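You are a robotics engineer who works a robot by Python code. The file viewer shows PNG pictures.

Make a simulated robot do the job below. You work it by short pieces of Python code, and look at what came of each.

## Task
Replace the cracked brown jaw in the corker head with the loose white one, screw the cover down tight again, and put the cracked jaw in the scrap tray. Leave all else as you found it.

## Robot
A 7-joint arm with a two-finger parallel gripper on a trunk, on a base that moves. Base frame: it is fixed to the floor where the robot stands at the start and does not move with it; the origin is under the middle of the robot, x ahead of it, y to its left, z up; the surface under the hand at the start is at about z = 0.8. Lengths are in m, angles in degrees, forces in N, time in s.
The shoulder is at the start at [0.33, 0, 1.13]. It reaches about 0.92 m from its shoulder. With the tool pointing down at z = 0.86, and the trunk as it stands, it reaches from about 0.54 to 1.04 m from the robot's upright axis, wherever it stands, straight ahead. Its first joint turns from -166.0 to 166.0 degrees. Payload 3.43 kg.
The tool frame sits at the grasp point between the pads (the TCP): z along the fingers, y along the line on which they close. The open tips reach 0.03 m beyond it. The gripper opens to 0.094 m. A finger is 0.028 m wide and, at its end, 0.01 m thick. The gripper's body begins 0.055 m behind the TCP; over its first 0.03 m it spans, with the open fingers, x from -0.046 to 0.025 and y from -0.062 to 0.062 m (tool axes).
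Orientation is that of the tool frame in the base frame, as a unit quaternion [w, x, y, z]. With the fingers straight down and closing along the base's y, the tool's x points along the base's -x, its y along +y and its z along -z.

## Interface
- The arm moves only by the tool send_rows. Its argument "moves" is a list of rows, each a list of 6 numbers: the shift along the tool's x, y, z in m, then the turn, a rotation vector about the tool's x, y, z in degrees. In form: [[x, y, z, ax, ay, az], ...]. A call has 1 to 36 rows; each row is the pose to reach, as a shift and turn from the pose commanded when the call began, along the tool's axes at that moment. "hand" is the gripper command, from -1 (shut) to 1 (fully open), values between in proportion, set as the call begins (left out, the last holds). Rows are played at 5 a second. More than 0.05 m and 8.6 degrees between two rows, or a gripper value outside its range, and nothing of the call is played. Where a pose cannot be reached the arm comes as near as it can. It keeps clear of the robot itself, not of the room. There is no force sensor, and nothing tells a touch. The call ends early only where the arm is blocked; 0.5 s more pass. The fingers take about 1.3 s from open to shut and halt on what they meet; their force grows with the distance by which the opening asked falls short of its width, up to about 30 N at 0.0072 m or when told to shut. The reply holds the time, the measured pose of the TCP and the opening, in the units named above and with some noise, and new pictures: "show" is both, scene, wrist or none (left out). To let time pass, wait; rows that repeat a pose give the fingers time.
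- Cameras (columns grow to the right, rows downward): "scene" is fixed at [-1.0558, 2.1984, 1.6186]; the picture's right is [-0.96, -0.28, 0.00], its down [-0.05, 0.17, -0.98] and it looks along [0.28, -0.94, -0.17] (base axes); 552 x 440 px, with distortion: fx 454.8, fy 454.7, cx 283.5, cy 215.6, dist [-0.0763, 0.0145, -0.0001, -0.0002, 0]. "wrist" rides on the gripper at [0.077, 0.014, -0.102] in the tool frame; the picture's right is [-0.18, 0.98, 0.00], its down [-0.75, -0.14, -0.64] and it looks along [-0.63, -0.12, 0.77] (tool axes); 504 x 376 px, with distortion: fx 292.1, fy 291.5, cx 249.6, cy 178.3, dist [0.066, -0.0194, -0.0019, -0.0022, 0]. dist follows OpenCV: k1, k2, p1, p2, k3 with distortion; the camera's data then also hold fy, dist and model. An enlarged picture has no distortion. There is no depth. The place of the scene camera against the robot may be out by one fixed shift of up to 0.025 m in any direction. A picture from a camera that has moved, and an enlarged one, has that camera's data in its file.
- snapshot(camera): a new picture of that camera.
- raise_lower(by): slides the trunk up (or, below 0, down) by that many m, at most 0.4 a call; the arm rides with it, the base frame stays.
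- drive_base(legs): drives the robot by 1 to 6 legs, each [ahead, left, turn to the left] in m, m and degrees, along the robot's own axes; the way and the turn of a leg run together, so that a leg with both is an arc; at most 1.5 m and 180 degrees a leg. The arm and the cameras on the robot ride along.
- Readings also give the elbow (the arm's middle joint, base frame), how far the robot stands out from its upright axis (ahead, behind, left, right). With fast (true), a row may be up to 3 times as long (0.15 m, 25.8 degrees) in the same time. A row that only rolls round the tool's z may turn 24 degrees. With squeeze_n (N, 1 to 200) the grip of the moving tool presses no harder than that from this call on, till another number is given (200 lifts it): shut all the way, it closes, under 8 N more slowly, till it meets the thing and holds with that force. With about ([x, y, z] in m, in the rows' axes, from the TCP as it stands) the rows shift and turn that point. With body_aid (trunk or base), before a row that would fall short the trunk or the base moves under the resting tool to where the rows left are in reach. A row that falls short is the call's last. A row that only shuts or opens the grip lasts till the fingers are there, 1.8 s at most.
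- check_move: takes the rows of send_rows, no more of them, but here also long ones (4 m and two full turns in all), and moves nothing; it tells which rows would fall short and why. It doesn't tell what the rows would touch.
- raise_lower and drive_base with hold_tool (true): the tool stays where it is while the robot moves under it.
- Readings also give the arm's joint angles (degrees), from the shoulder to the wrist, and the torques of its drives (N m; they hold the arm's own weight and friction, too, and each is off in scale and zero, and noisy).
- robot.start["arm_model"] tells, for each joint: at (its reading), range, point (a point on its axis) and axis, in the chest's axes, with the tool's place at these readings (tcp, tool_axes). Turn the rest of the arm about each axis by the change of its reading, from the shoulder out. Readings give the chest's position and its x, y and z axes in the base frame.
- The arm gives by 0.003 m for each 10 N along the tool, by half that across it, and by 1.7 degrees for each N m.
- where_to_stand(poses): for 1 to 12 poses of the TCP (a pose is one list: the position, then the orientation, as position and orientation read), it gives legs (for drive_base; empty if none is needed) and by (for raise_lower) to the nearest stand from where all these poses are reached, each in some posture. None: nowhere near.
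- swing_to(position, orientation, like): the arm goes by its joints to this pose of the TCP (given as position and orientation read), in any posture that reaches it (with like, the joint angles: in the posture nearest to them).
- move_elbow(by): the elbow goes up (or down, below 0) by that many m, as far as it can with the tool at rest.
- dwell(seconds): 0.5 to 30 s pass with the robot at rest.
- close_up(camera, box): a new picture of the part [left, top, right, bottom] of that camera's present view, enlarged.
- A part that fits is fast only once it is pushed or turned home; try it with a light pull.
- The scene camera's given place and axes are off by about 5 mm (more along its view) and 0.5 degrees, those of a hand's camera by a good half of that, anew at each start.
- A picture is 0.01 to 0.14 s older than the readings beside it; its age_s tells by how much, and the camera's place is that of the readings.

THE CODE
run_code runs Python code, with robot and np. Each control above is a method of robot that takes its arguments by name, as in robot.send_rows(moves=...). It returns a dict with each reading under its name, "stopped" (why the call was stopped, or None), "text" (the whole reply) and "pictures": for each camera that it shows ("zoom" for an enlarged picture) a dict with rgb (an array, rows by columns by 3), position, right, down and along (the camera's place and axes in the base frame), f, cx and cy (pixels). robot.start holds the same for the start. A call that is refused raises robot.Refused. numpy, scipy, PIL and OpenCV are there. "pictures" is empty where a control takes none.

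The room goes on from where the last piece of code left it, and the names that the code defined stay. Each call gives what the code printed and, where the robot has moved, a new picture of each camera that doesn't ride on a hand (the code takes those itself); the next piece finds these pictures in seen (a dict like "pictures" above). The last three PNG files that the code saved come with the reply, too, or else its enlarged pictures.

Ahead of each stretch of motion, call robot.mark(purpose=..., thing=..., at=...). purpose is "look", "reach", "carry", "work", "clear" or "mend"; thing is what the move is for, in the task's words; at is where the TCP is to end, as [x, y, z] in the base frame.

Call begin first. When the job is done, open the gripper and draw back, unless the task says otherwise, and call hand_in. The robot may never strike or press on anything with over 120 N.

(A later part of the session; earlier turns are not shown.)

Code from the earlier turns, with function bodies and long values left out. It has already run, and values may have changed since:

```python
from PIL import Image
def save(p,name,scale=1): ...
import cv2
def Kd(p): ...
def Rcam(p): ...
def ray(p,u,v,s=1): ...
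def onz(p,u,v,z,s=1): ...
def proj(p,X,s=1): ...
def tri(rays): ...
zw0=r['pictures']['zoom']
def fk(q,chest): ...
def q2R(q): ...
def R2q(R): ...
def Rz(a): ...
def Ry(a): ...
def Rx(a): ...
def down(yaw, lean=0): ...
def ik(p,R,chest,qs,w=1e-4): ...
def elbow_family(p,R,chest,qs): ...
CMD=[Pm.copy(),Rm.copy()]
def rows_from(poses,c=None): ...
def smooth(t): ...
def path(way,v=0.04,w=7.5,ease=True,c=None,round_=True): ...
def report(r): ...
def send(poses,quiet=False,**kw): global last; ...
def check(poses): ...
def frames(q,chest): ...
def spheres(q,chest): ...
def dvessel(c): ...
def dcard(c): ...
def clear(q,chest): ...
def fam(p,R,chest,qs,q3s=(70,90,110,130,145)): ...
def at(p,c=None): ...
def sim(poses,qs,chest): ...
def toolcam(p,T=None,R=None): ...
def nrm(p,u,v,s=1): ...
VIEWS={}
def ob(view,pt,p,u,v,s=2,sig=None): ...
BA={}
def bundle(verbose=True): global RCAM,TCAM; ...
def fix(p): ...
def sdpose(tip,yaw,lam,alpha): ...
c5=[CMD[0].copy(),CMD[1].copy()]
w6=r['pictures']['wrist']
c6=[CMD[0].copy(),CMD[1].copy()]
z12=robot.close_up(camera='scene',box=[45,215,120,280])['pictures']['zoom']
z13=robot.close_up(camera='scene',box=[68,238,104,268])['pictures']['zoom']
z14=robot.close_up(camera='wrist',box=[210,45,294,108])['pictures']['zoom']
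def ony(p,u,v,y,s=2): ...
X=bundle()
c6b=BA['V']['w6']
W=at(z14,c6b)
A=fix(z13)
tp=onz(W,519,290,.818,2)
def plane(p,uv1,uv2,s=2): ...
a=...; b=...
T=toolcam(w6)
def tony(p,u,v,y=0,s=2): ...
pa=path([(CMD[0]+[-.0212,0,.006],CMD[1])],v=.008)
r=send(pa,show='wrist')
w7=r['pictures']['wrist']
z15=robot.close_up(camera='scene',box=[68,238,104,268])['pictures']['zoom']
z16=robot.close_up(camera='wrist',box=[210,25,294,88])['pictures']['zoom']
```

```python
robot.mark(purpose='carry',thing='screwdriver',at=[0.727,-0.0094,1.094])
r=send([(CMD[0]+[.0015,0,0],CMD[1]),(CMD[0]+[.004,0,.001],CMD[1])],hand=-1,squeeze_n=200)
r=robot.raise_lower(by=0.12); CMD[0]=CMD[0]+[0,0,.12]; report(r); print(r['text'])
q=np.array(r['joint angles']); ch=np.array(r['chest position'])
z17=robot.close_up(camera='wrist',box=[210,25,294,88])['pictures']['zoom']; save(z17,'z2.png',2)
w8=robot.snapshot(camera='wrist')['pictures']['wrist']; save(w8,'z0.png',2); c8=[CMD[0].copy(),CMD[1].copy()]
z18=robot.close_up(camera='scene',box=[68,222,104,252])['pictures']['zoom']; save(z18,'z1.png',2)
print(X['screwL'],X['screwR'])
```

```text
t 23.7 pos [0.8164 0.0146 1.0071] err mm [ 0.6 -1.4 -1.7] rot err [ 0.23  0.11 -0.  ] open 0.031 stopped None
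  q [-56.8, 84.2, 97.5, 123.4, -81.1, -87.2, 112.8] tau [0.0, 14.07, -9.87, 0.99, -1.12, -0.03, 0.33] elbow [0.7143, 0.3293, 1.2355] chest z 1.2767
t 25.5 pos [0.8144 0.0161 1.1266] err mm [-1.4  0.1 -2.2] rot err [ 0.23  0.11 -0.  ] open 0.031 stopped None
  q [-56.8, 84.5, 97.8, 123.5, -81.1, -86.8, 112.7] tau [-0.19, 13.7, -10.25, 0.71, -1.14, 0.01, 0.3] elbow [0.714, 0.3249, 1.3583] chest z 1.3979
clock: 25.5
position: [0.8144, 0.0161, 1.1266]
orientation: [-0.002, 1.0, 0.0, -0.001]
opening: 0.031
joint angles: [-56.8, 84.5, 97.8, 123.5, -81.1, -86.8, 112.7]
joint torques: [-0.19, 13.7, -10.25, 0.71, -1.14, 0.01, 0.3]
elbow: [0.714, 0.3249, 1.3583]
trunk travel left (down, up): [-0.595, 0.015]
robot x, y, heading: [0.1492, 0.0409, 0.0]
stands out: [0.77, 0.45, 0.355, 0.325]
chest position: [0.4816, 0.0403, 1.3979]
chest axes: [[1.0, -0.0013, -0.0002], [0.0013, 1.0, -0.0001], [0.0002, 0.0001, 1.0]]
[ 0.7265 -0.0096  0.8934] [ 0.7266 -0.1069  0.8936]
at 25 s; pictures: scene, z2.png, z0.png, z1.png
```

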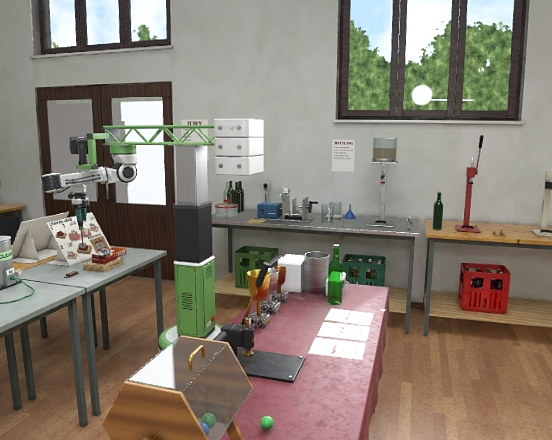

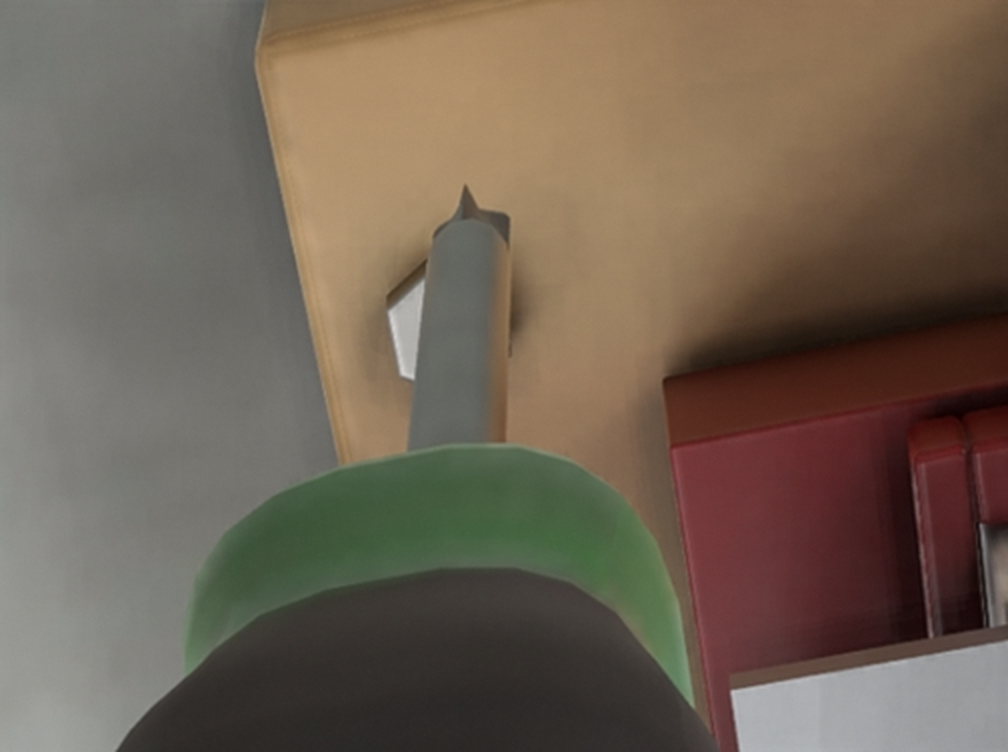

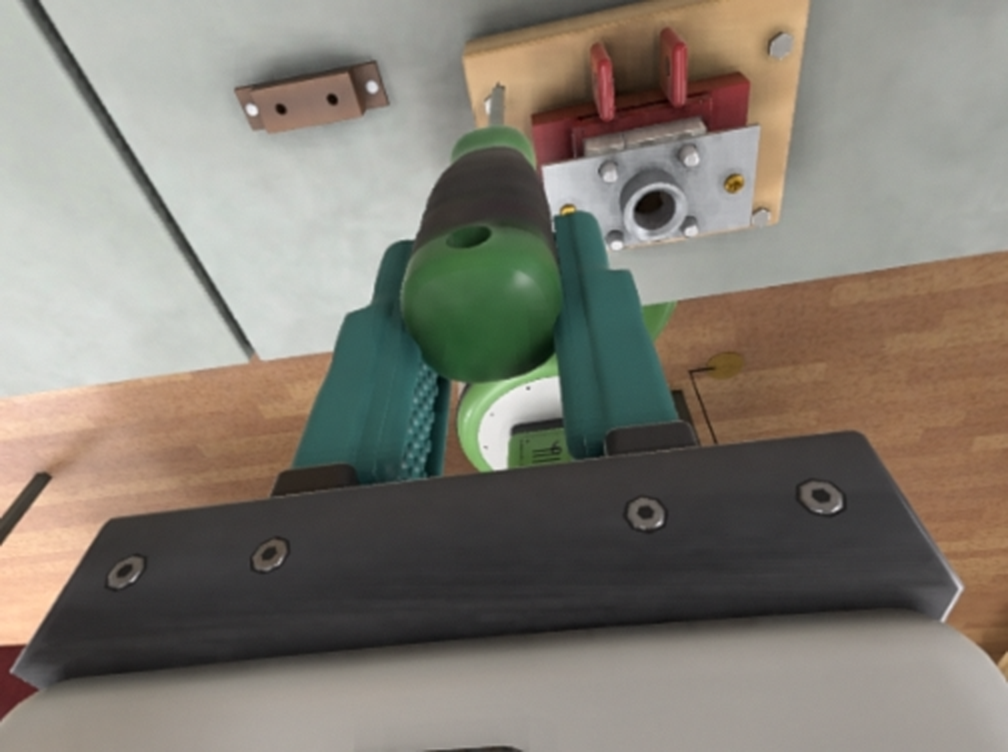

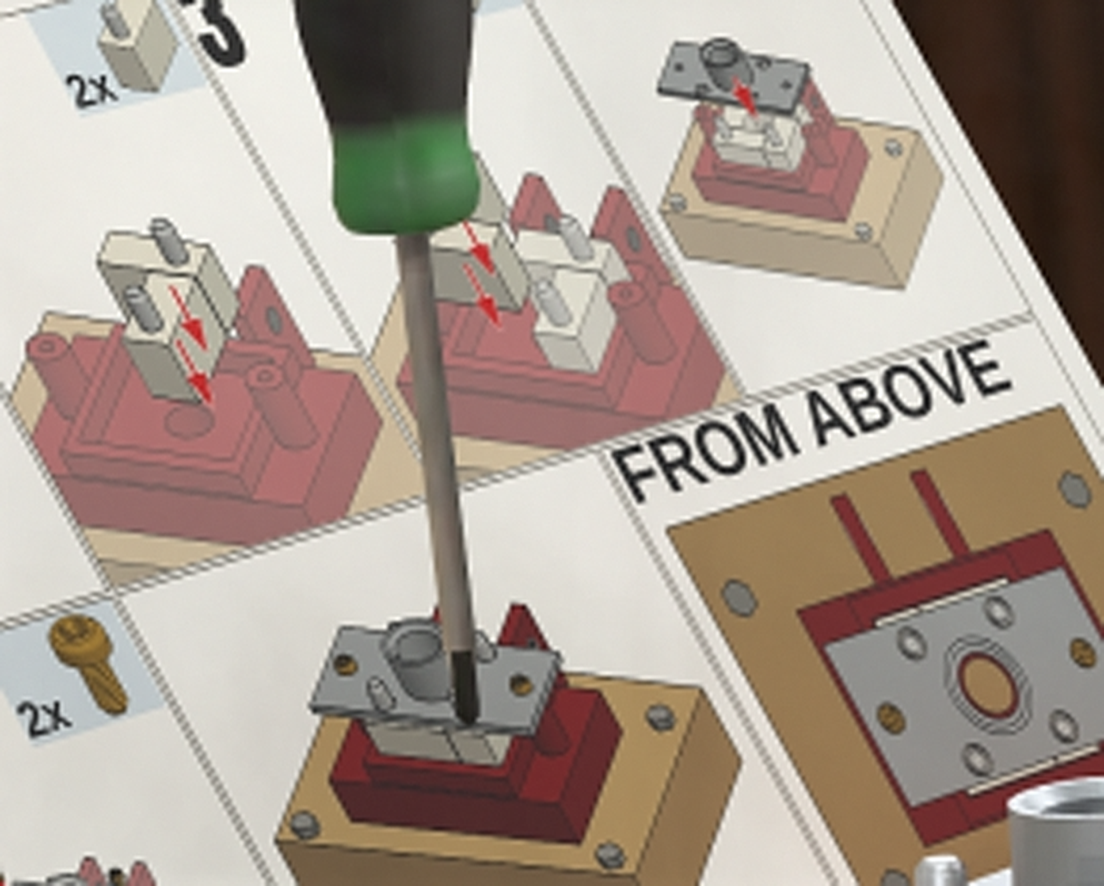

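```python
VIEWS['w8']=(c8[0]+[-.0005,-.0005,-.0017],c8[1],.001,.25)
for pt,(u,v) in dict(holeL=(281,109),holeR=(332,99),rivetL=(251,110),boltBR=(780,45),boltFR=(761,217),screwR=(734,184),boss=(654,209)).items(): ob('w8',pt,w8,u,v,2)
X=bundle()
cb=BA['V']['w8']
A=fix(z18); W=at(z17,cb)
tp,e=tri([ray(A,468,724,2),ray(W,472,203,2)]); print(tp,e,cb[1].T@(tp-cb[0]))
rt=ony(A,411,238,tp[1]); print(cb[1].T@(rt-cb[0]),np.linalg.norm(rt-tp))
def topview(p,c,z,half=.008,n=400):
    g=np.linspace(half,-half,n); xx,yy=np.meshgrid(g,g,indexing='ij')   # up=+x, left=+y
    P3=np.c_[c[0]+xx.ravel(),c[1]+yy.ravel(),np.full(n*n,z)]
    uv=proj(p,P3).reshape(n,n,2).astype(np.float32)
    return cv2.remap(p['rgb'],uv[...,0],uv[...,1],cv2.INTER_CUBIC)
Z0=at(zw0,BA['V']['w0'])
Image.fromarray(np.hstack([topview(Z0,X['screwL'],.8935),topview(Z0,X['screwR'],.8935)])).save('z0.png')
for yaw in (-45,-60,-70):
    qq,e=ik(np.array([.7265,-.0096,1.094]),down(yaw),ch,q,1e-3); print(yaw,qq.round(0))
```

```text
mount [1.79 1.45 0.53] [0.13 0.24 0.08] scene [ -3.6 -12.2 -24.8] [-0.15  0.37 -0.16]
  w0 [-0.06  0.11  0.54] [ 0.   -0.02  0.09]
  w1 [-0.07 -0.71 -0.22] [-0.    0.02 -0.08]
  w2 [ 0.2   0.36 -0.3 ] [ 0.08 -0.04 -0.  ]
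  w3 [-0.22 -0.37  0.2 ] [-0.02  0.03  0.03]
  w5 [0. 0. 0.] [-0.  0.  0.]
  w6 [ 0.72  0.57 -0.14] [ 0.08 -0.13 -0.06]
  w8 [-0.41  0.3  -0.07] [ 0.08  0.04 -0.09]
[]
[0.8175 0.0162 0.9369] [0.00019, 0.00019] [ 0.0028 -0.0001  0.1901]
[ 0.0082 -0.0003  0.0896] 0.10065789286892829
-45 [-54.  85. 107. 137. -74. -82. 140.]
-60 [-53.  87. 108. 137. -74. -80. 154.]
-70 [-52.  88. 109. 137. -75. -79. 163.]
at 25 s; pictures: z0.png
```

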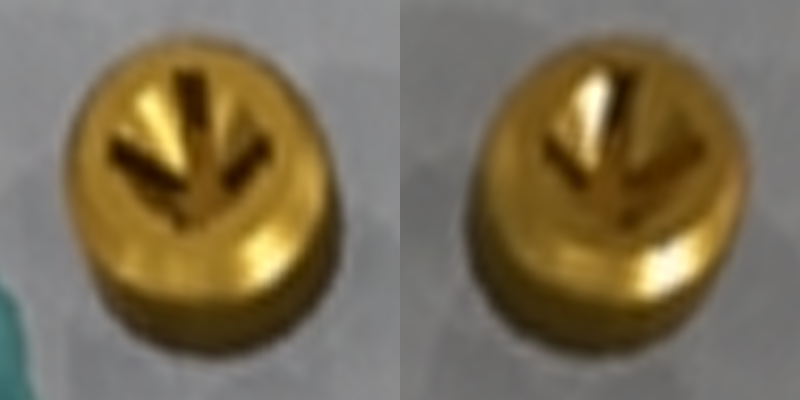

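```python
CMD[0]=CMD[0]+[-.0006,-.0004,-.0017]
TIP=np.array([.0028,0,.190])
def tippose(tip,yaw,lam=0):
    R=down(yaw,lam); return (np.array(tip,float)-R@TIP,R)
SL=np.array([.7268,-.0096,.8955])
pa=path([tippose(SL+[.012,.004,.025],0),tippose(SL+[0,0,.005],0)],v=.025)
robot.mark(purpose='carry',thing='screwdriver',at=[float(x) for x in pa[-1][0]])
r=send(pa)
def look(name,wbox=(210,15,294,78),sbox=(84,240,112,262),full=False):
    d={}
    d['c']=[CMD[0].copy(),CMD[1].copy()]
    d['w']=robot.close_up(camera='wrist',box=list(wbox))['pictures']['zoom']
    d['s']=robot.close_up(camera='scene',box=list(sbox))['pictures']['zoom']
    d['f']=robot.snapshot(camera='wrist')['pictures']['wrist']
    LK[name]=d
    if full: save(d['f'],'z2.png',2)
    save(d['w'],'z0.png',2); save(d['s'],'z1.png',2)
    return d
LK={}
d=look('L0',full=True)
```

```text
t 27.0 pos [ 0.7251 -0.0106  1.0895] err mm [ 1.1 -1.  -1. ] rot err [0.23 0.11 0.  ] open 0.031 stopped None
  q [-55.4, 79.6, 105.0, 137.3, -72.0, -87.9, 96.3] tau [-0.1, 11.75, -7.92, 2.25, -1.09, -0.02, 0.27] elbow [0.7151, 0.3189, 1.3242] chest z 1.397
at 27 s; pictures: scene, z2.png, z0.png, z1.png
```

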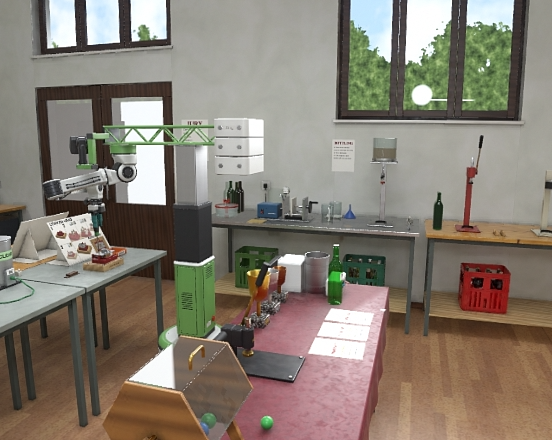

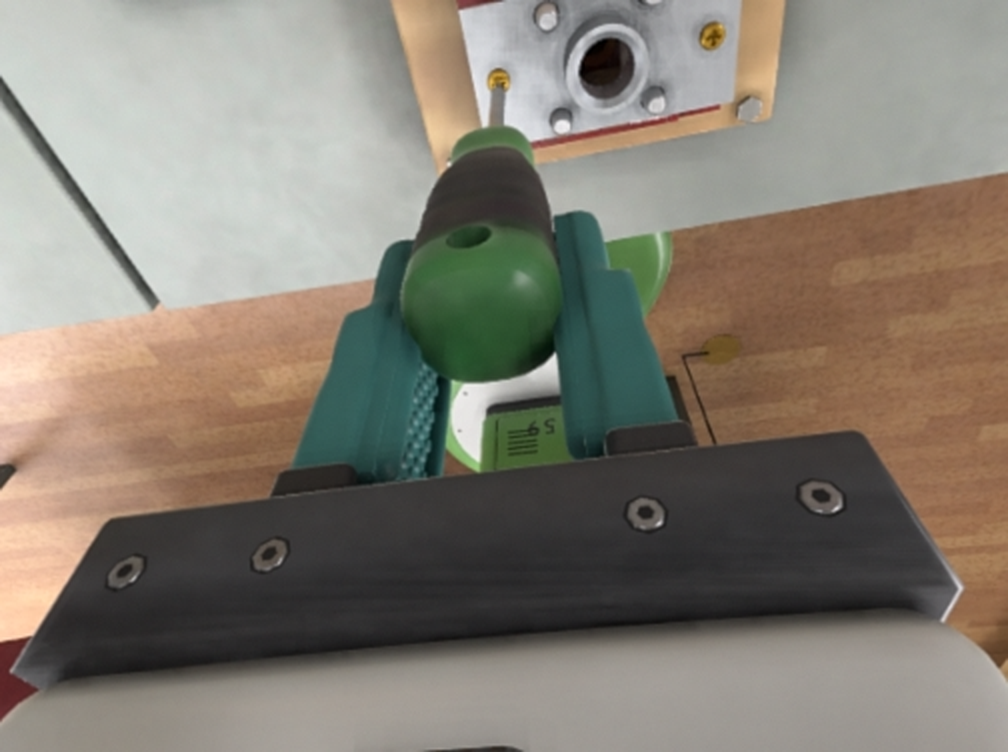

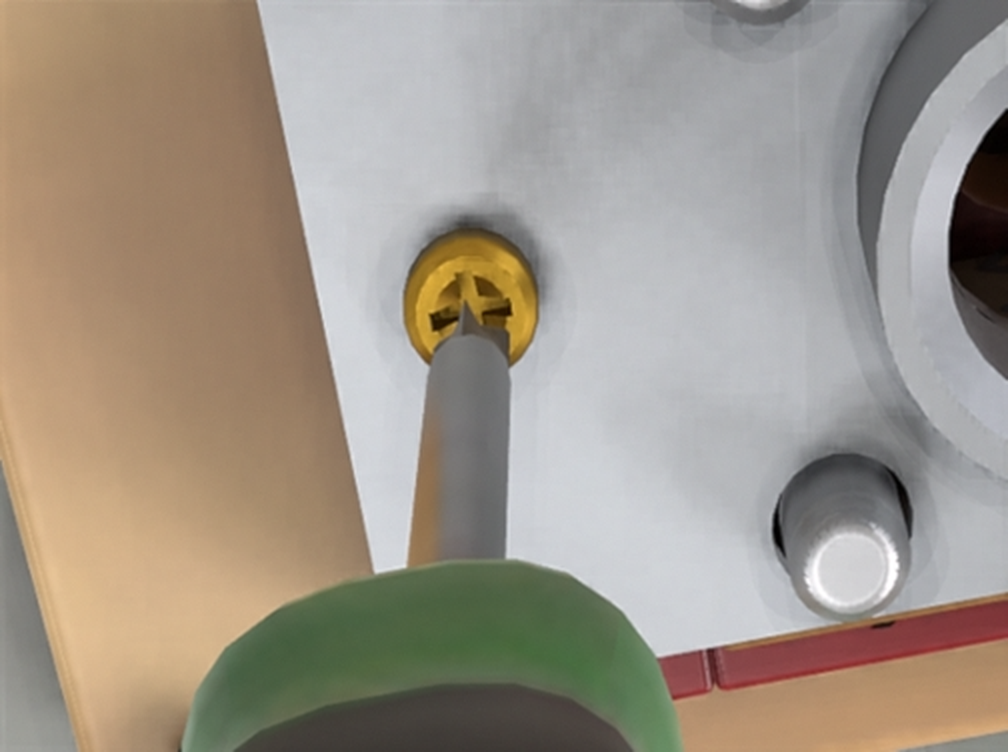

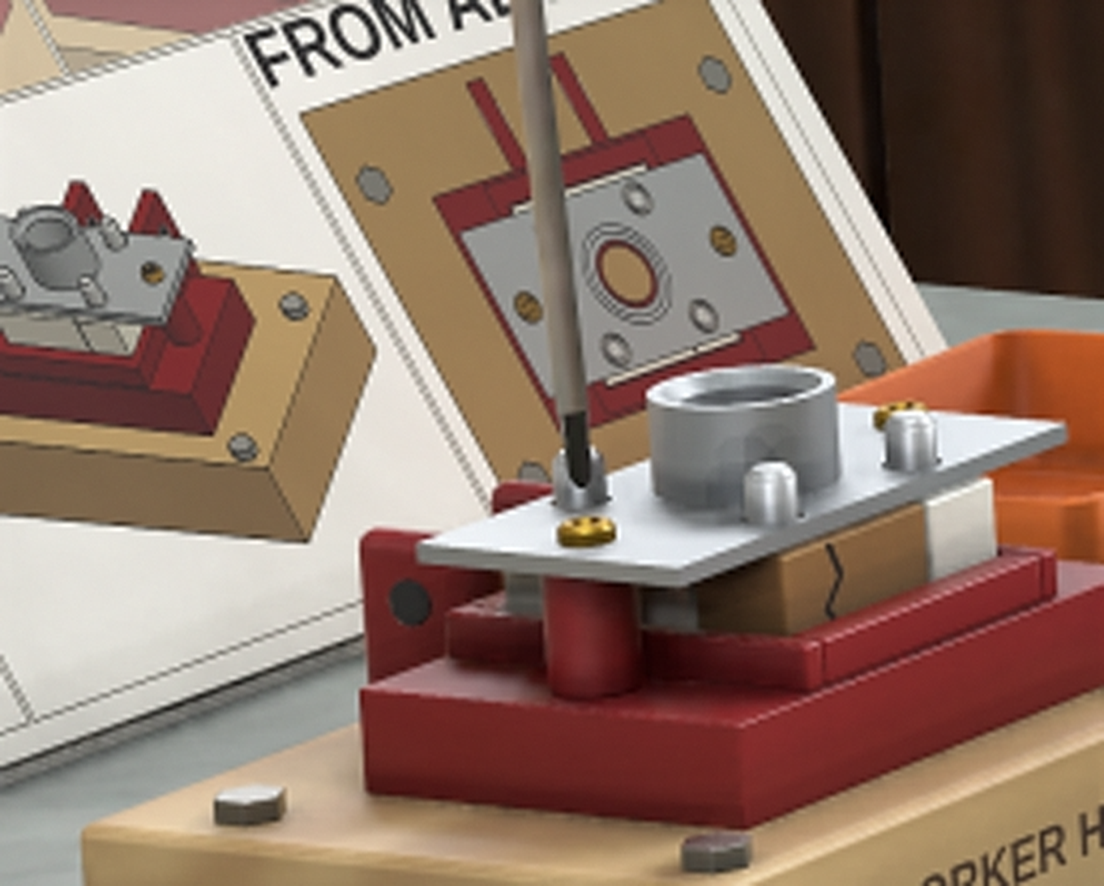

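```python
W=at(d['w'],d['c']);A=fix(d['s'])
sc,e=tri([ray(W,471,312,2),ray(A,586,524,2)]); tp,e2=tri([ray(W,472,318,2),ray(A,580,487,2)])
print(sc,e,tp,e2,(sc-tp)*1000)
dd=sc-tp
SLc=CMD[0]+CMD[1]@TIP+dd   # commanded tip place that puts the real tip on the head's top centre
print(SLc)
pa=path([tippose(SLc+[0,0,.002],0),tippose(SLc+[0,0,-.0045],0)],v=.004)
robot.mark(purpose='work',thing='left cover screw',at=[float(x) for x in pa[-1][0]])
r=send(pa); print(r['text'])
d=look('L1')
```

```text
[ 0.7258 -0.0091  0.8943] [0.0003, 0.0003] [ 0.7272 -0.0095  0.9016] [0.00018, 0.00018] [-1.3805  0.4721 -7.376 ]
[ 0.7254 -0.0091  0.8931]
t 28.0 pos [ 0.7239 -0.0099  1.0822] err mm [ 1.3 -0.8  3.6] rot err [0. 0. 0.] open 0.031 stopped None
  q [-55.9, 78.9, 106.6, 137.0, -70.3, -87.2, 96.8] tau [0.4, 10.9, -5.76, 1.03, -0.53, -0.21, 0.26] elbow [0.7159, 0.3184, 1.3143] chest z 1.3972
clock: 28.0
position: [0.7239, -0.0099, 1.0822]
orientation: [0.0, 1.0, 0.0, 0.0]
opening: 0.031
joint angles: [-55.9, 78.9, 106.6, 137.0, -70.3, -87.2, 96.8]
joint torques: [0.4, 10.9, -5.76, 1.03, -0.53, -0.21, 0.26]
elbow: [0.7159, 0.3184, 1.3143]
joints allow a turn about the tool's z of: [40.0, -280.0]
trunk travel left (down, up): [-0.595, 0.015]
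robot x, y, heading: [0.1492, 0.0409, 0.0]
stands out: [0.677, 0.45, 0.346, 0.325]
chest position: [0.4814, 0.0404, 1.3972]
chest axes: [[1.0, -0.0013, 0.0], [0.0013, 1.0, -0.0001], [0.0, 0.0001, 1.0]]
at 28 s; pictures: scene, z0.png, z1.png
```

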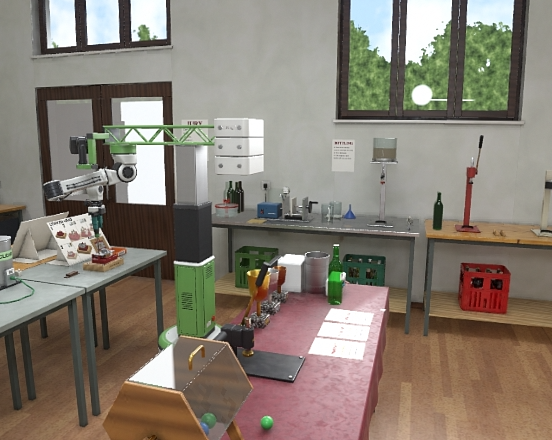

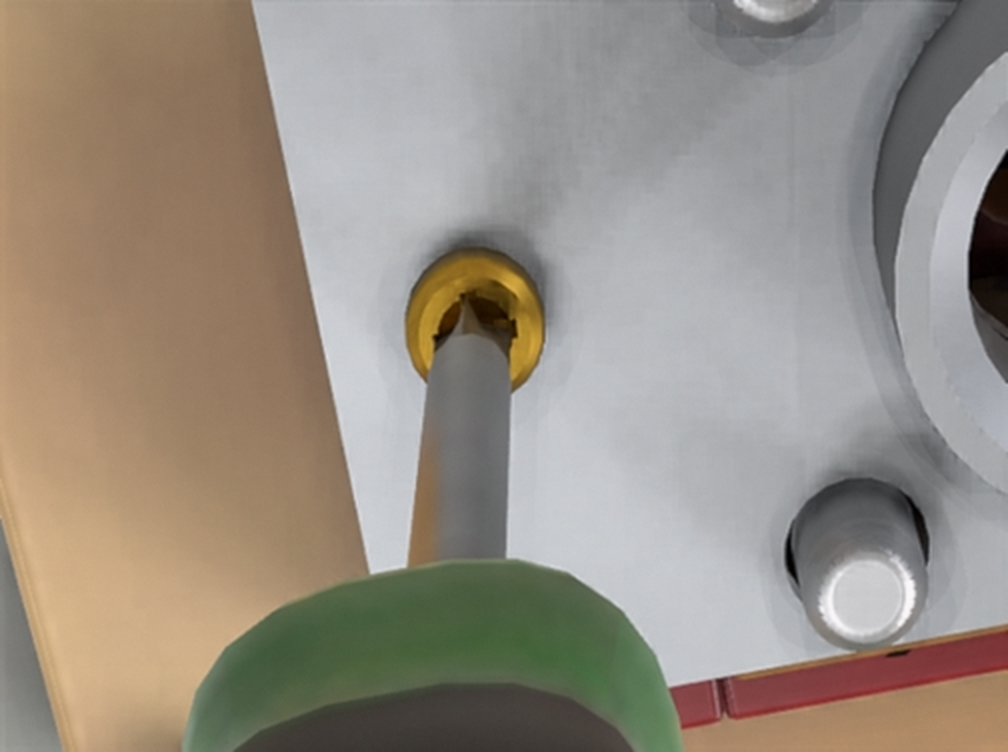

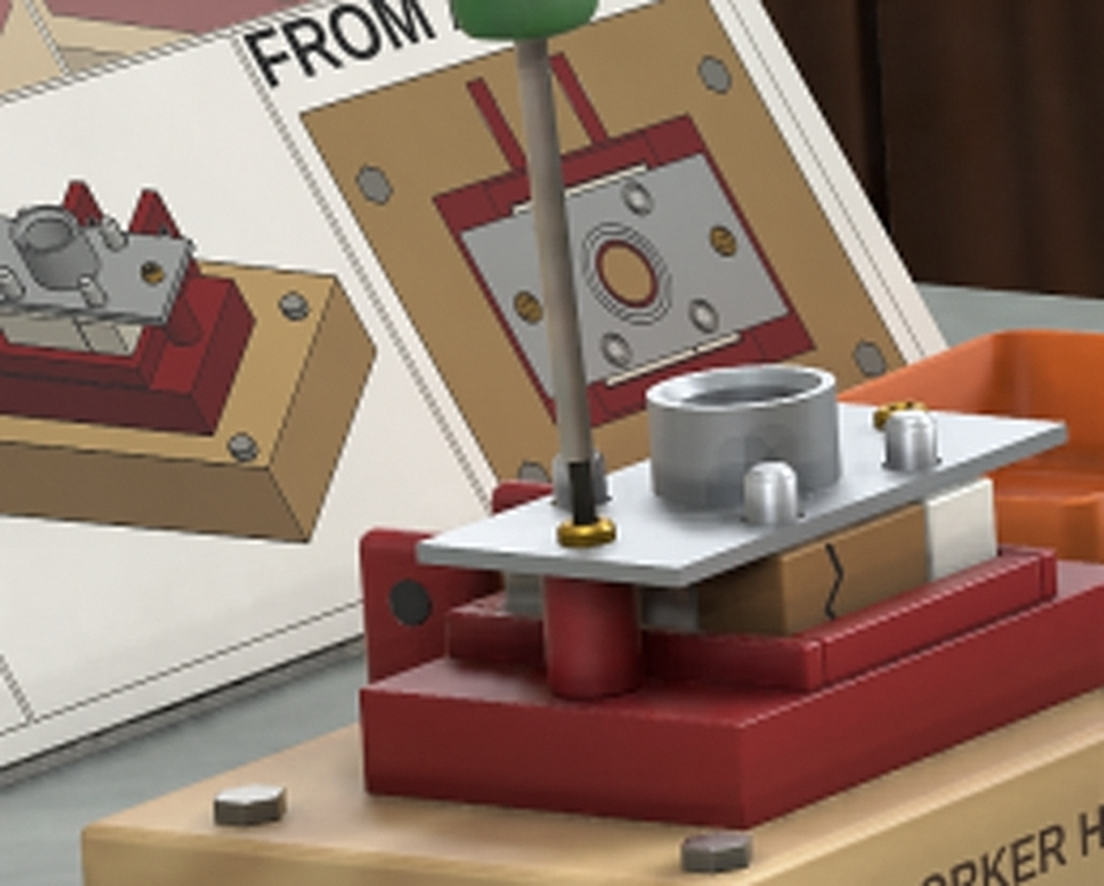

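```python
def curtip(): return CMD[0]+CMD[1]@TIP
def curyaw(): return np.degrees(np.arctan2(CMD[1][1,0],CMD[1][0,0]))
def stroke(dyaw,dz=0,step=20,lead=None,dxy=(0,0),**kw):
    """turn about the tip; dyaw>0 anticlockwise from above; dz>0 up"""
    global last
    n=int(np.ceil(abs(dyaw)/step))+1
    wt=np.ones(n); wt[0]=wt[-1]=.5; f=np.cumsum(wt)/wt.sum()
    sh=CMD[1].T@np.array([dxy[0],dxy[1],dz])
    rows=[[float(x) for x in np.r_[sh*t,0,0,-dyaw*t]] for t in f]
    t0=curtip()
    r=robot.send_rows(moves=rows,about=[float(x) for x in TIP],**kw)
    CMD[1]=CMD[1]@Rz(-dyaw); CMD[0]=t0+[dxy[0],dxy[1],dz]-CMD[1]@TIP
    last=r; report(r)
    if r['stopped']: print(r['text'])
    print('  ',[l for l in r['text'].split('\n') if 'allow' in l])
    return r
try:
    r=stroke(120,dz=.0007)
except robot.Refused as e:
    print('refused',e)
d=look('L2')
```

```text
t 29.9 pos [ 0.7262 -0.0119  1.0828] err mm [-0.6 -0.3  3.5] rot err [-0.21 -0.14 -0.26] open 0.031 stopped None
  q [-59.2, 68.8, 101.5, 136.8, -67.1, -97.7, -17.9] tau [-0.54, 11.17, -5.7, 1.35, -0.73, -0.34, 0.22] elbow [0.6888, 0.3144, 1.2587] chest z 1.3981
   ["joints allow a turn about the tool's z of: [100.0, -160.0]"]
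at 30 s; pictures: scene, z0.png, z1.png
```

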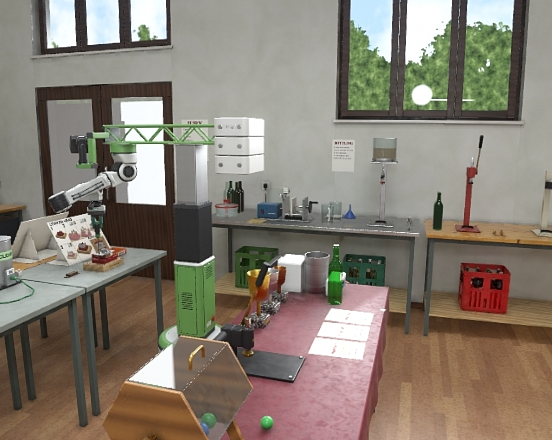

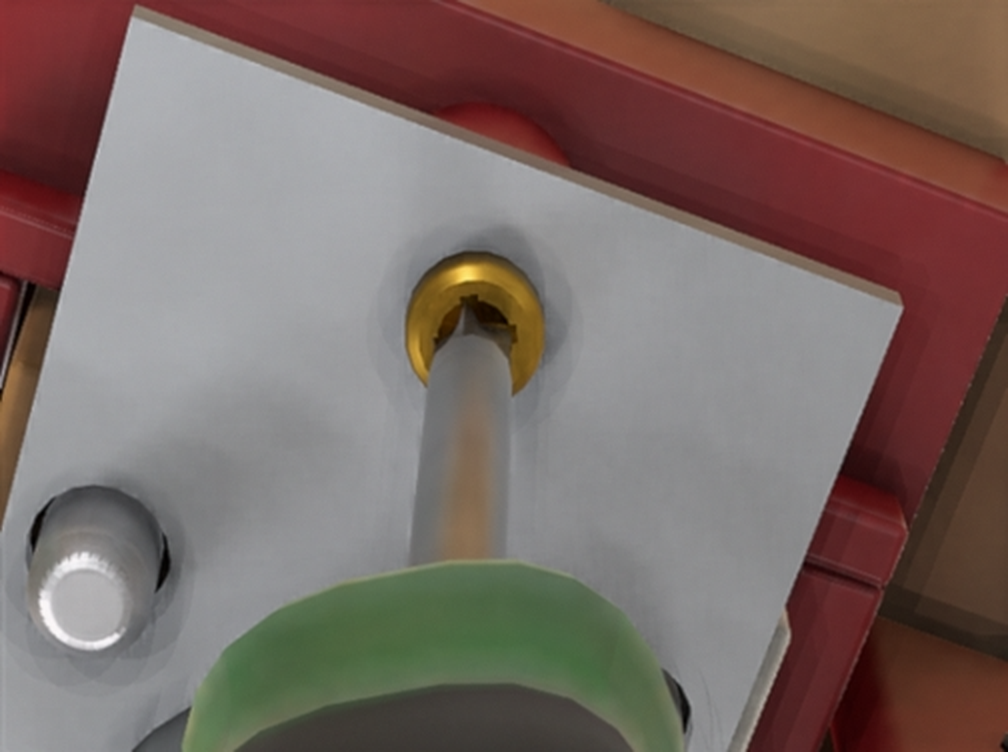

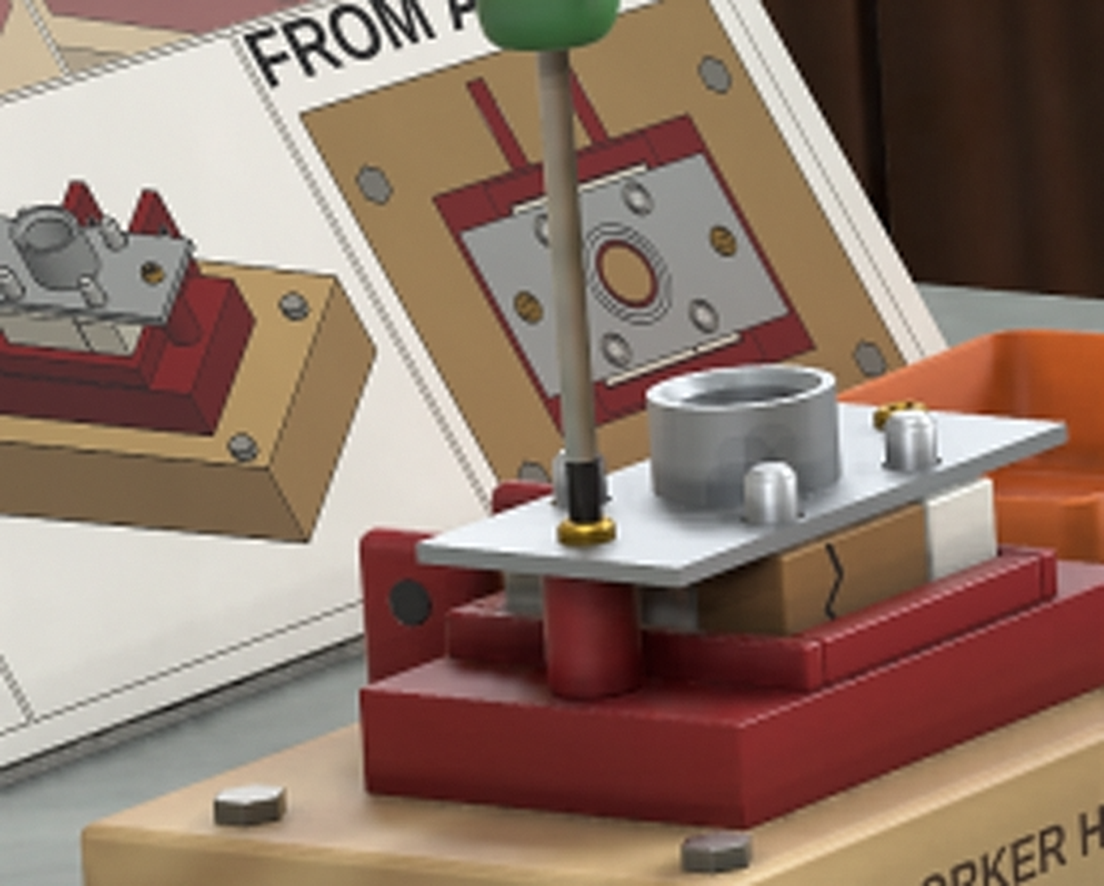

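```python
r=stroke(150,dz=.0005,step=22)
d=look('L3')
```

```text
t 32.0 pos [ 0.7268 -0.008   1.0829] err mm [ 1.4 -1.7  3.1] rot err [ 0.16 -0.16  0.  ] open 0.031 stopped None
  q [-61.6, 64.3, 99.8, 137.3, -65.2, -102.5, -165.2] tau [-1.07, 9.62, -5.34, 1.35, -0.79, -0.16, 0.36] elbow [0.6726, 0.3152, 1.2318] chest z 1.3985
   ["joints allow a turn about the tool's z of: [110.0, -10.0]"]
at 32 s; pictures: scene, z0.png, z1.png
```

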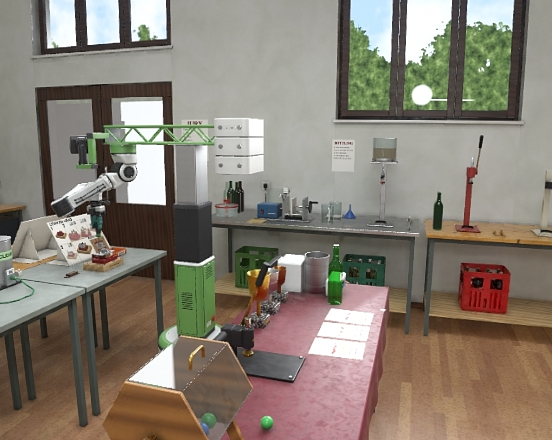

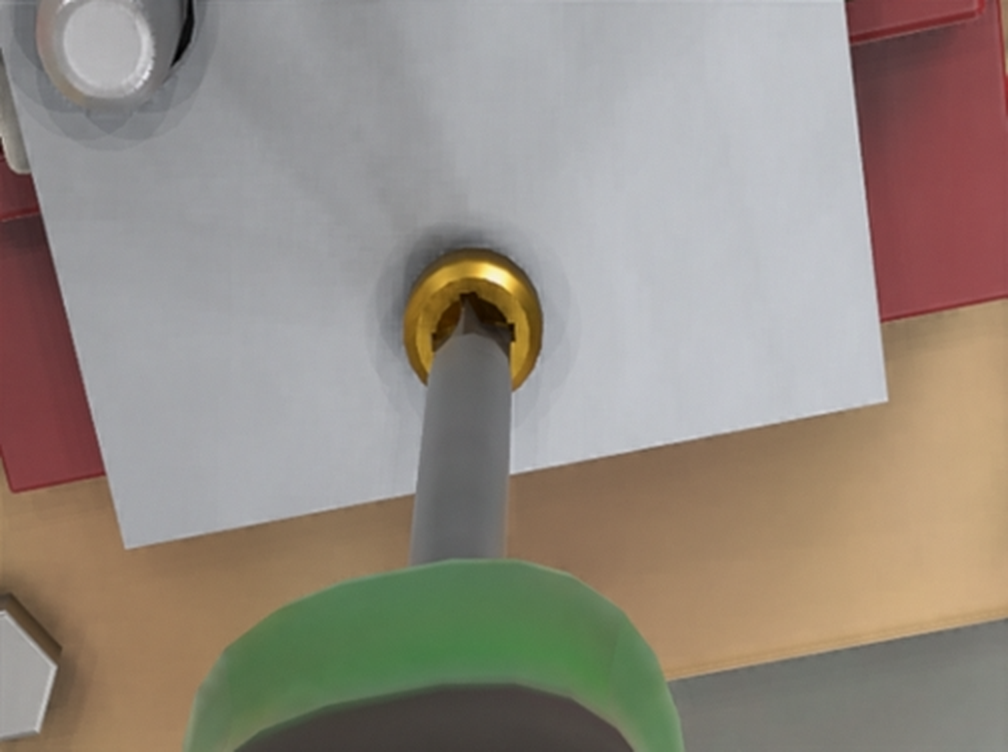

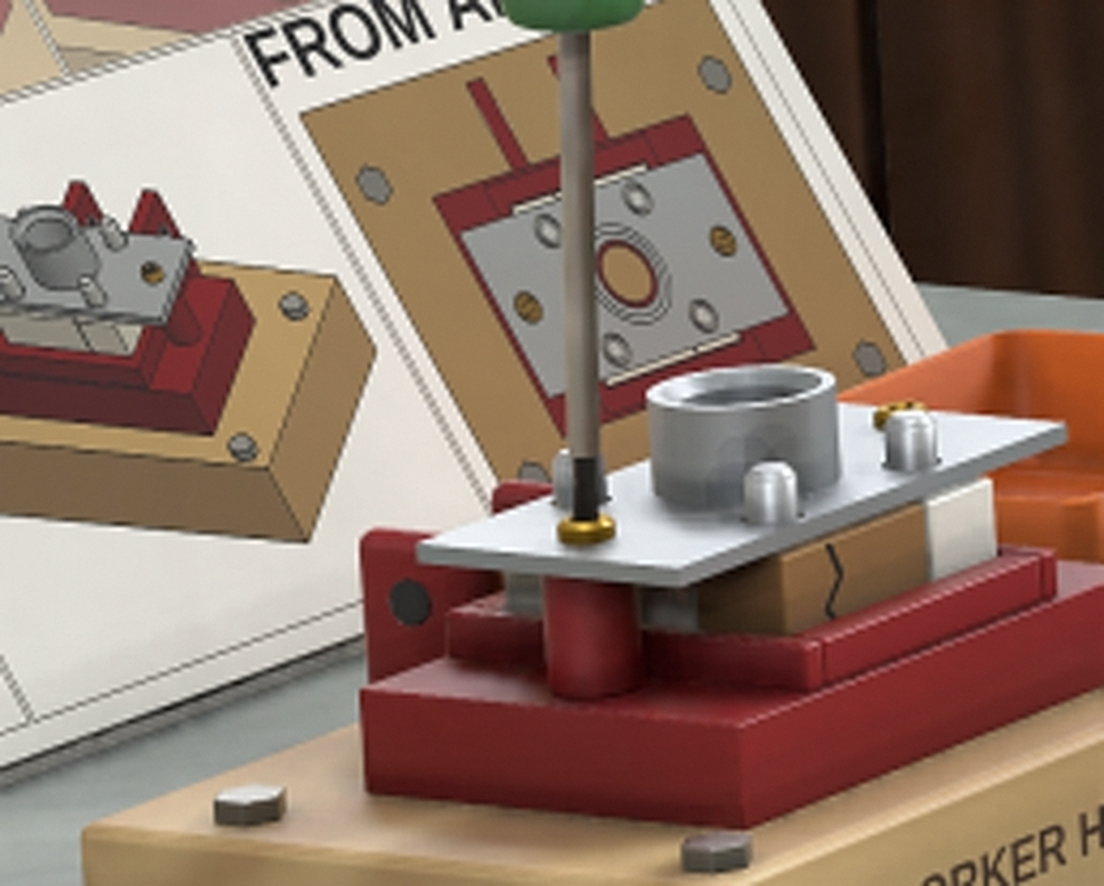

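```python
def tiprows(seq,quiet=False,**kw):
    """seq: list of (world shift of tip (3), dyaw ccw) relative to now"""
    global last
    rows=[[float(x) for x in np.r_[CMD[1].T@np.array(s,float),0,0,-a]] for s,a in seq]
    t0=curtip()
    r=robot.send_rows(moves=rows,about=[float(x) for x in TIP],**kw)
    s,a=seq[-1]
    CMD[1]=CMD[1]@Rz(-a); CMD[0]=t0+np.array(s)-CMD[1]@TIP
    last=r
    if not quiet or r['stopped']:
        report(r); print('  ',[l for l in r['text'].split('\n') if 'allow' in l])
    if r['stopped']: print(r['text'])
    return r
def ramp(total,step=23):
    n=int(np.ceil(abs(total)/step))+1
    wt=np.ones(n); wt[0]=wt[-1]=.5; return np.cumsum(wt)/wt.sum()
def Z(z): return np.array([0,0,z])
seq=[(Z(.004),0),(Z(.0075),0)]+[(Z(.008),-270*t) for t in ramp(270)]+[(Z(.004),-270),(Z(0.0002),-270)]
t0=curtip()
print(robot.check_move(moves=[[float(x) for x in np.r_[CMD[1].T@s,0,0,-a]] for s,a in seq],about=[float(x) for x in TIP])['text'])
```

```text
every row is in reach
at 32 s; pictures: scene
```

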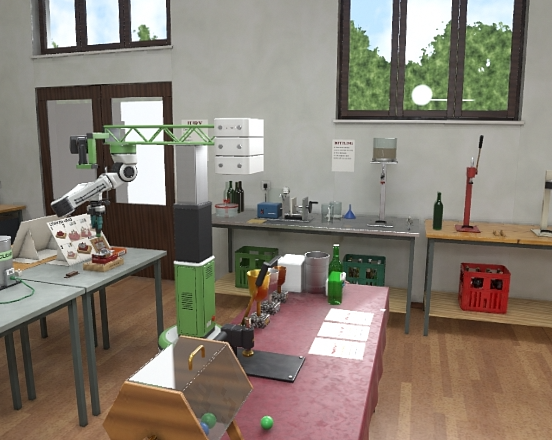

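```python
r=tiprows(seq[:-2])
d=look('L4')
```

```text
t 35.4 pos [ 0.7241 -0.0104  1.0881] err mm [ 1.5 -1.3  0.3] rot err [0.11 0.   0.23] open 0.031 stopped None
  q [-53.5, 84.7, 108.7, 137.2, -72.5, -81.5, 94.0] tau [-0.23, 12.65, -8.09, 1.4, -1.16, -0.07, 0.2] elbow [0.7288, 0.3128, 1.3537] chest z 1.3991
   ["joints allow a turn about the tool's z of: [0.0, -280.0]"]
at 35 s; pictures: scene, z0.png, z1.png
```

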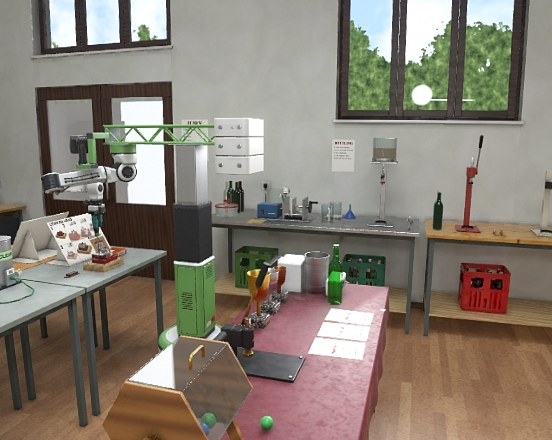

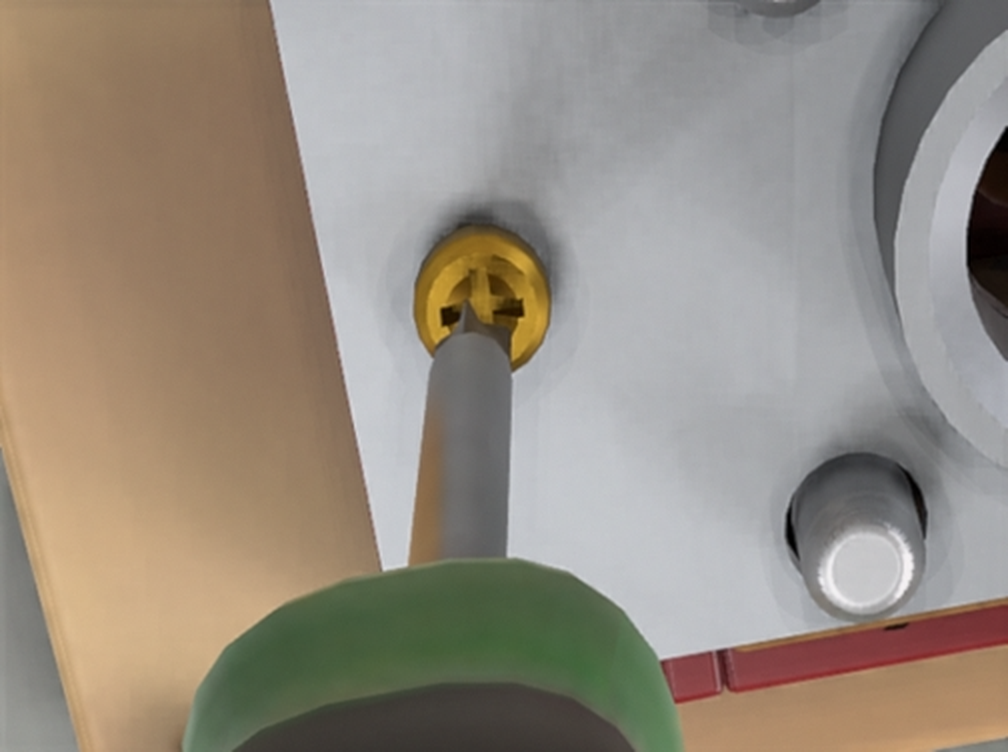

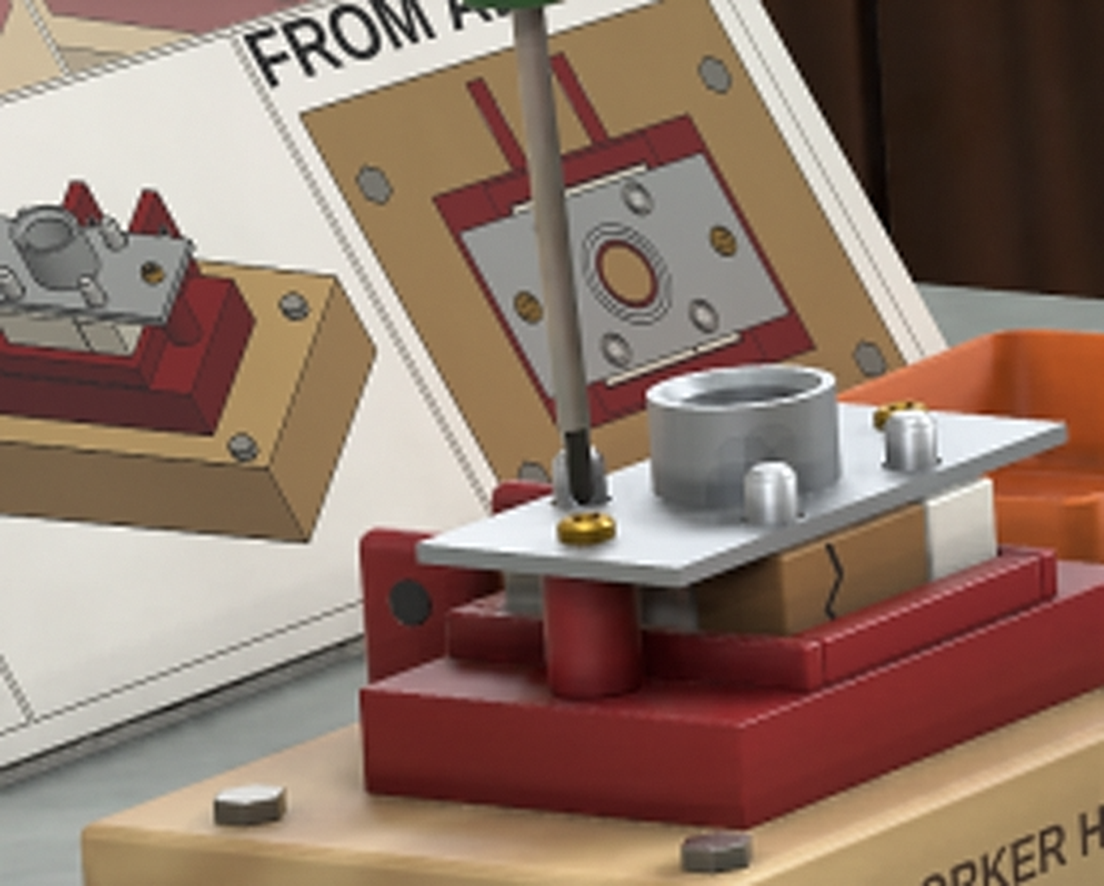

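```python
def unscrew_cycle(base,k,back=False,pitch=.0008,press=.004,lift=.0075):
    """base: commanded tip place on the head's top when tight; k: turns already out"""
    t0=curtip(); zp=base+Z(k*pitch-press); seq=[]; a0=0
    if back:
        up=zp+Z(lift)-t0
        seq+=[(up*t,-270*t) for t in ramp(270)]; a0=-270
    seq+=[(zp+Z(.004)-t0,a0),(zp-t0,a0)]
    seq+=[(zp+Z(.75*pitch*t)-t0,a0+270*t) for t in ramp(270)]
    seq+=[(zp+Z(.75*pitch+.004)-t0,a0+270),(zp+Z(.75*pitch+lift)-t0,a0+270)]
    return tiprows(seq)
SLc=SLc+[0,-.0005,0]
r=unscrew_cycle(SLc,.75)
d=look('L5')
```

```text
t 39.1 pos [ 0.7252 -0.0067  1.0889] err mm [-0.2  0.1  1.1] rot err [0.08 0.08 0.  ] open 0.031 stopped None
  q [-61.9, 62.6, 98.0, 137.6, -65.3, -105.0, -164.4] tau [0.22, 10.71, -7.6, 2.09, -1.19, 0.01, 0.36] elbow [0.6688, 0.3112, 1.2237] chest z 1.399
   ["joints allow a turn about the tool's z of: [130.0, -10.0]"]
at 39 s; pictures: scene, z0.png, z1.png
```

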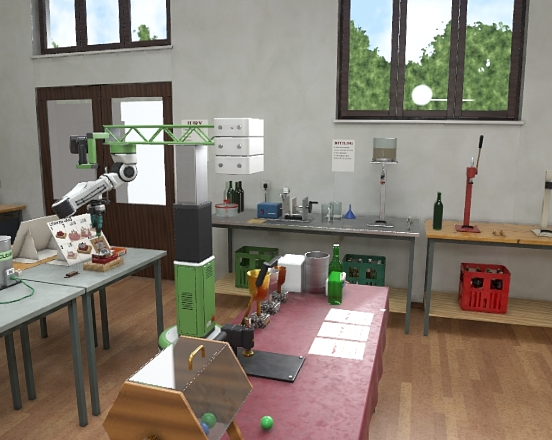

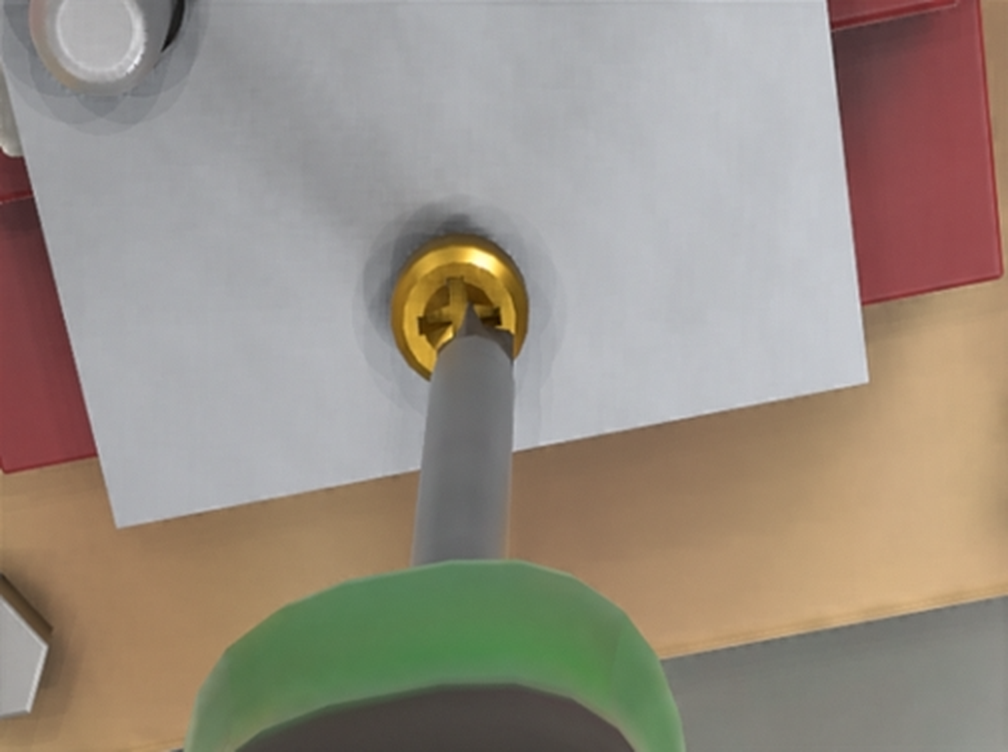

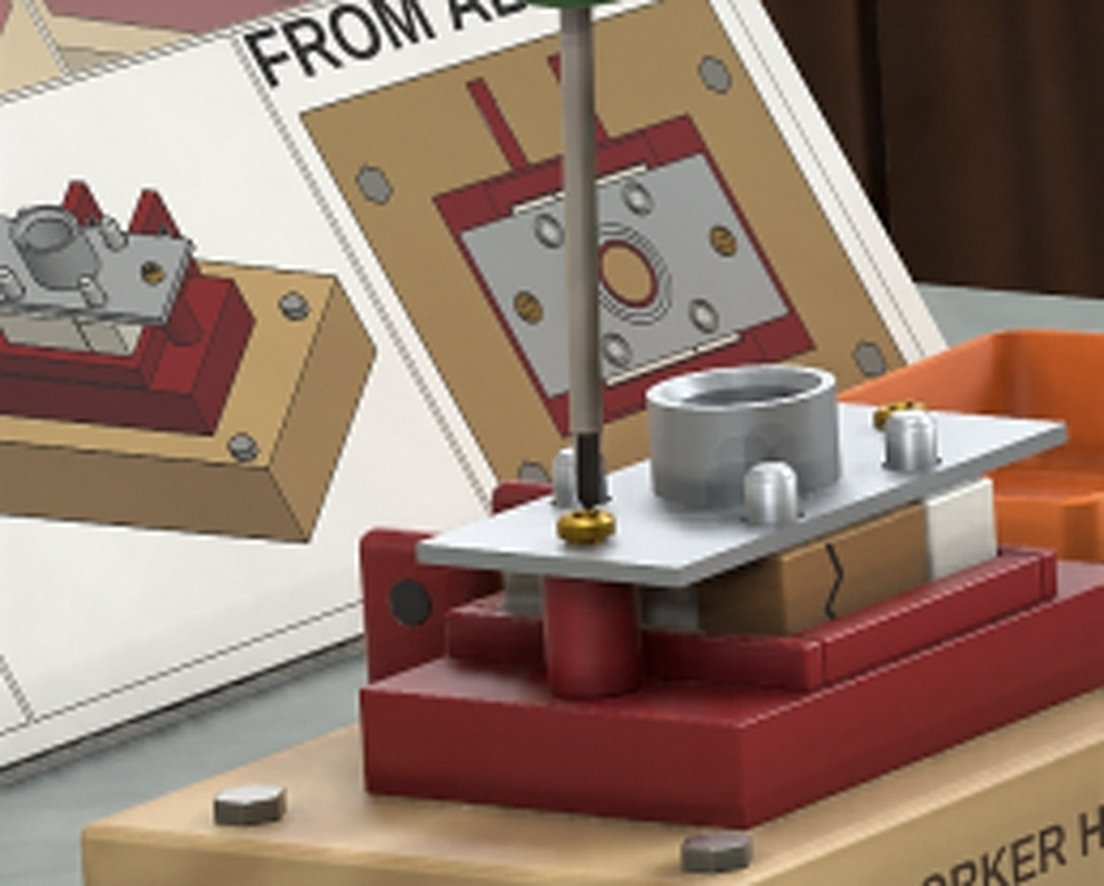

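```python
def brass(p,box):
    im=cv2.resize(p['rgb'],None,fx=2,fy=2,interpolation=cv2.INTER_CUBIC).astype(float)
    x0,y0,x1,y1=box; s=im[y0:y1,x0:x1]; m=((s[...,0]-s[...,2])>45)&((s[...,1]-s[...,2])>30)
    ys,xs=np.nonzero(m)
    return (round(xs.mean()+x0,1),round(ys.mean()+y0,1),np.percentile(ys,3)+y0,np.percentile(ys,97)+y0,len(xs)) if len(xs) else None
r=unscrew_cycle(SLc+[.0003,0,0],1.5,back=True,lift=.0085)
d=look('L6')
for k in ('L0','L4','L5','L6'): print(k,brass(LK[k]['s'],(550,480,625,555)))
```

```text
t 45.5 pos [ 0.726  -0.0083  1.0886] err mm [ 0.3 -1.5 -0.8] rot err [ 0.24 -0.08  0.16] open 0.031 stopped None
  q [-61.7, 62.6, 98.0, 137.6, -65.2, -105.0, -164.7] tau [-0.15, 11.56, -7.61, 2.53, -1.19, -0.09, 0.2] elbow [0.6682, 0.3109, 1.2252] chest z 1.4006
   ["joints allow a turn about the tool's z of: [130.0, -10.0]"]
L0 (np.float64(586.3), np.float64(531.0), np.float64(518.0), np.float64(544.0), 1371)
L4 (np.float64(585.9), np.float64(528.1), np.float64(515.0), np.float64(541.0), 1429)
L5 (np.float64(585.8), np.float64(525.5), np.float64(511.42), np.float64(540.0), 1515)
L6 (np.float64(585.6), np.float64(522.5), np.float64(507.0), np.float64(540.0), 1624)
at 46 s; pictures: scene, z0.png, z1.png
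```

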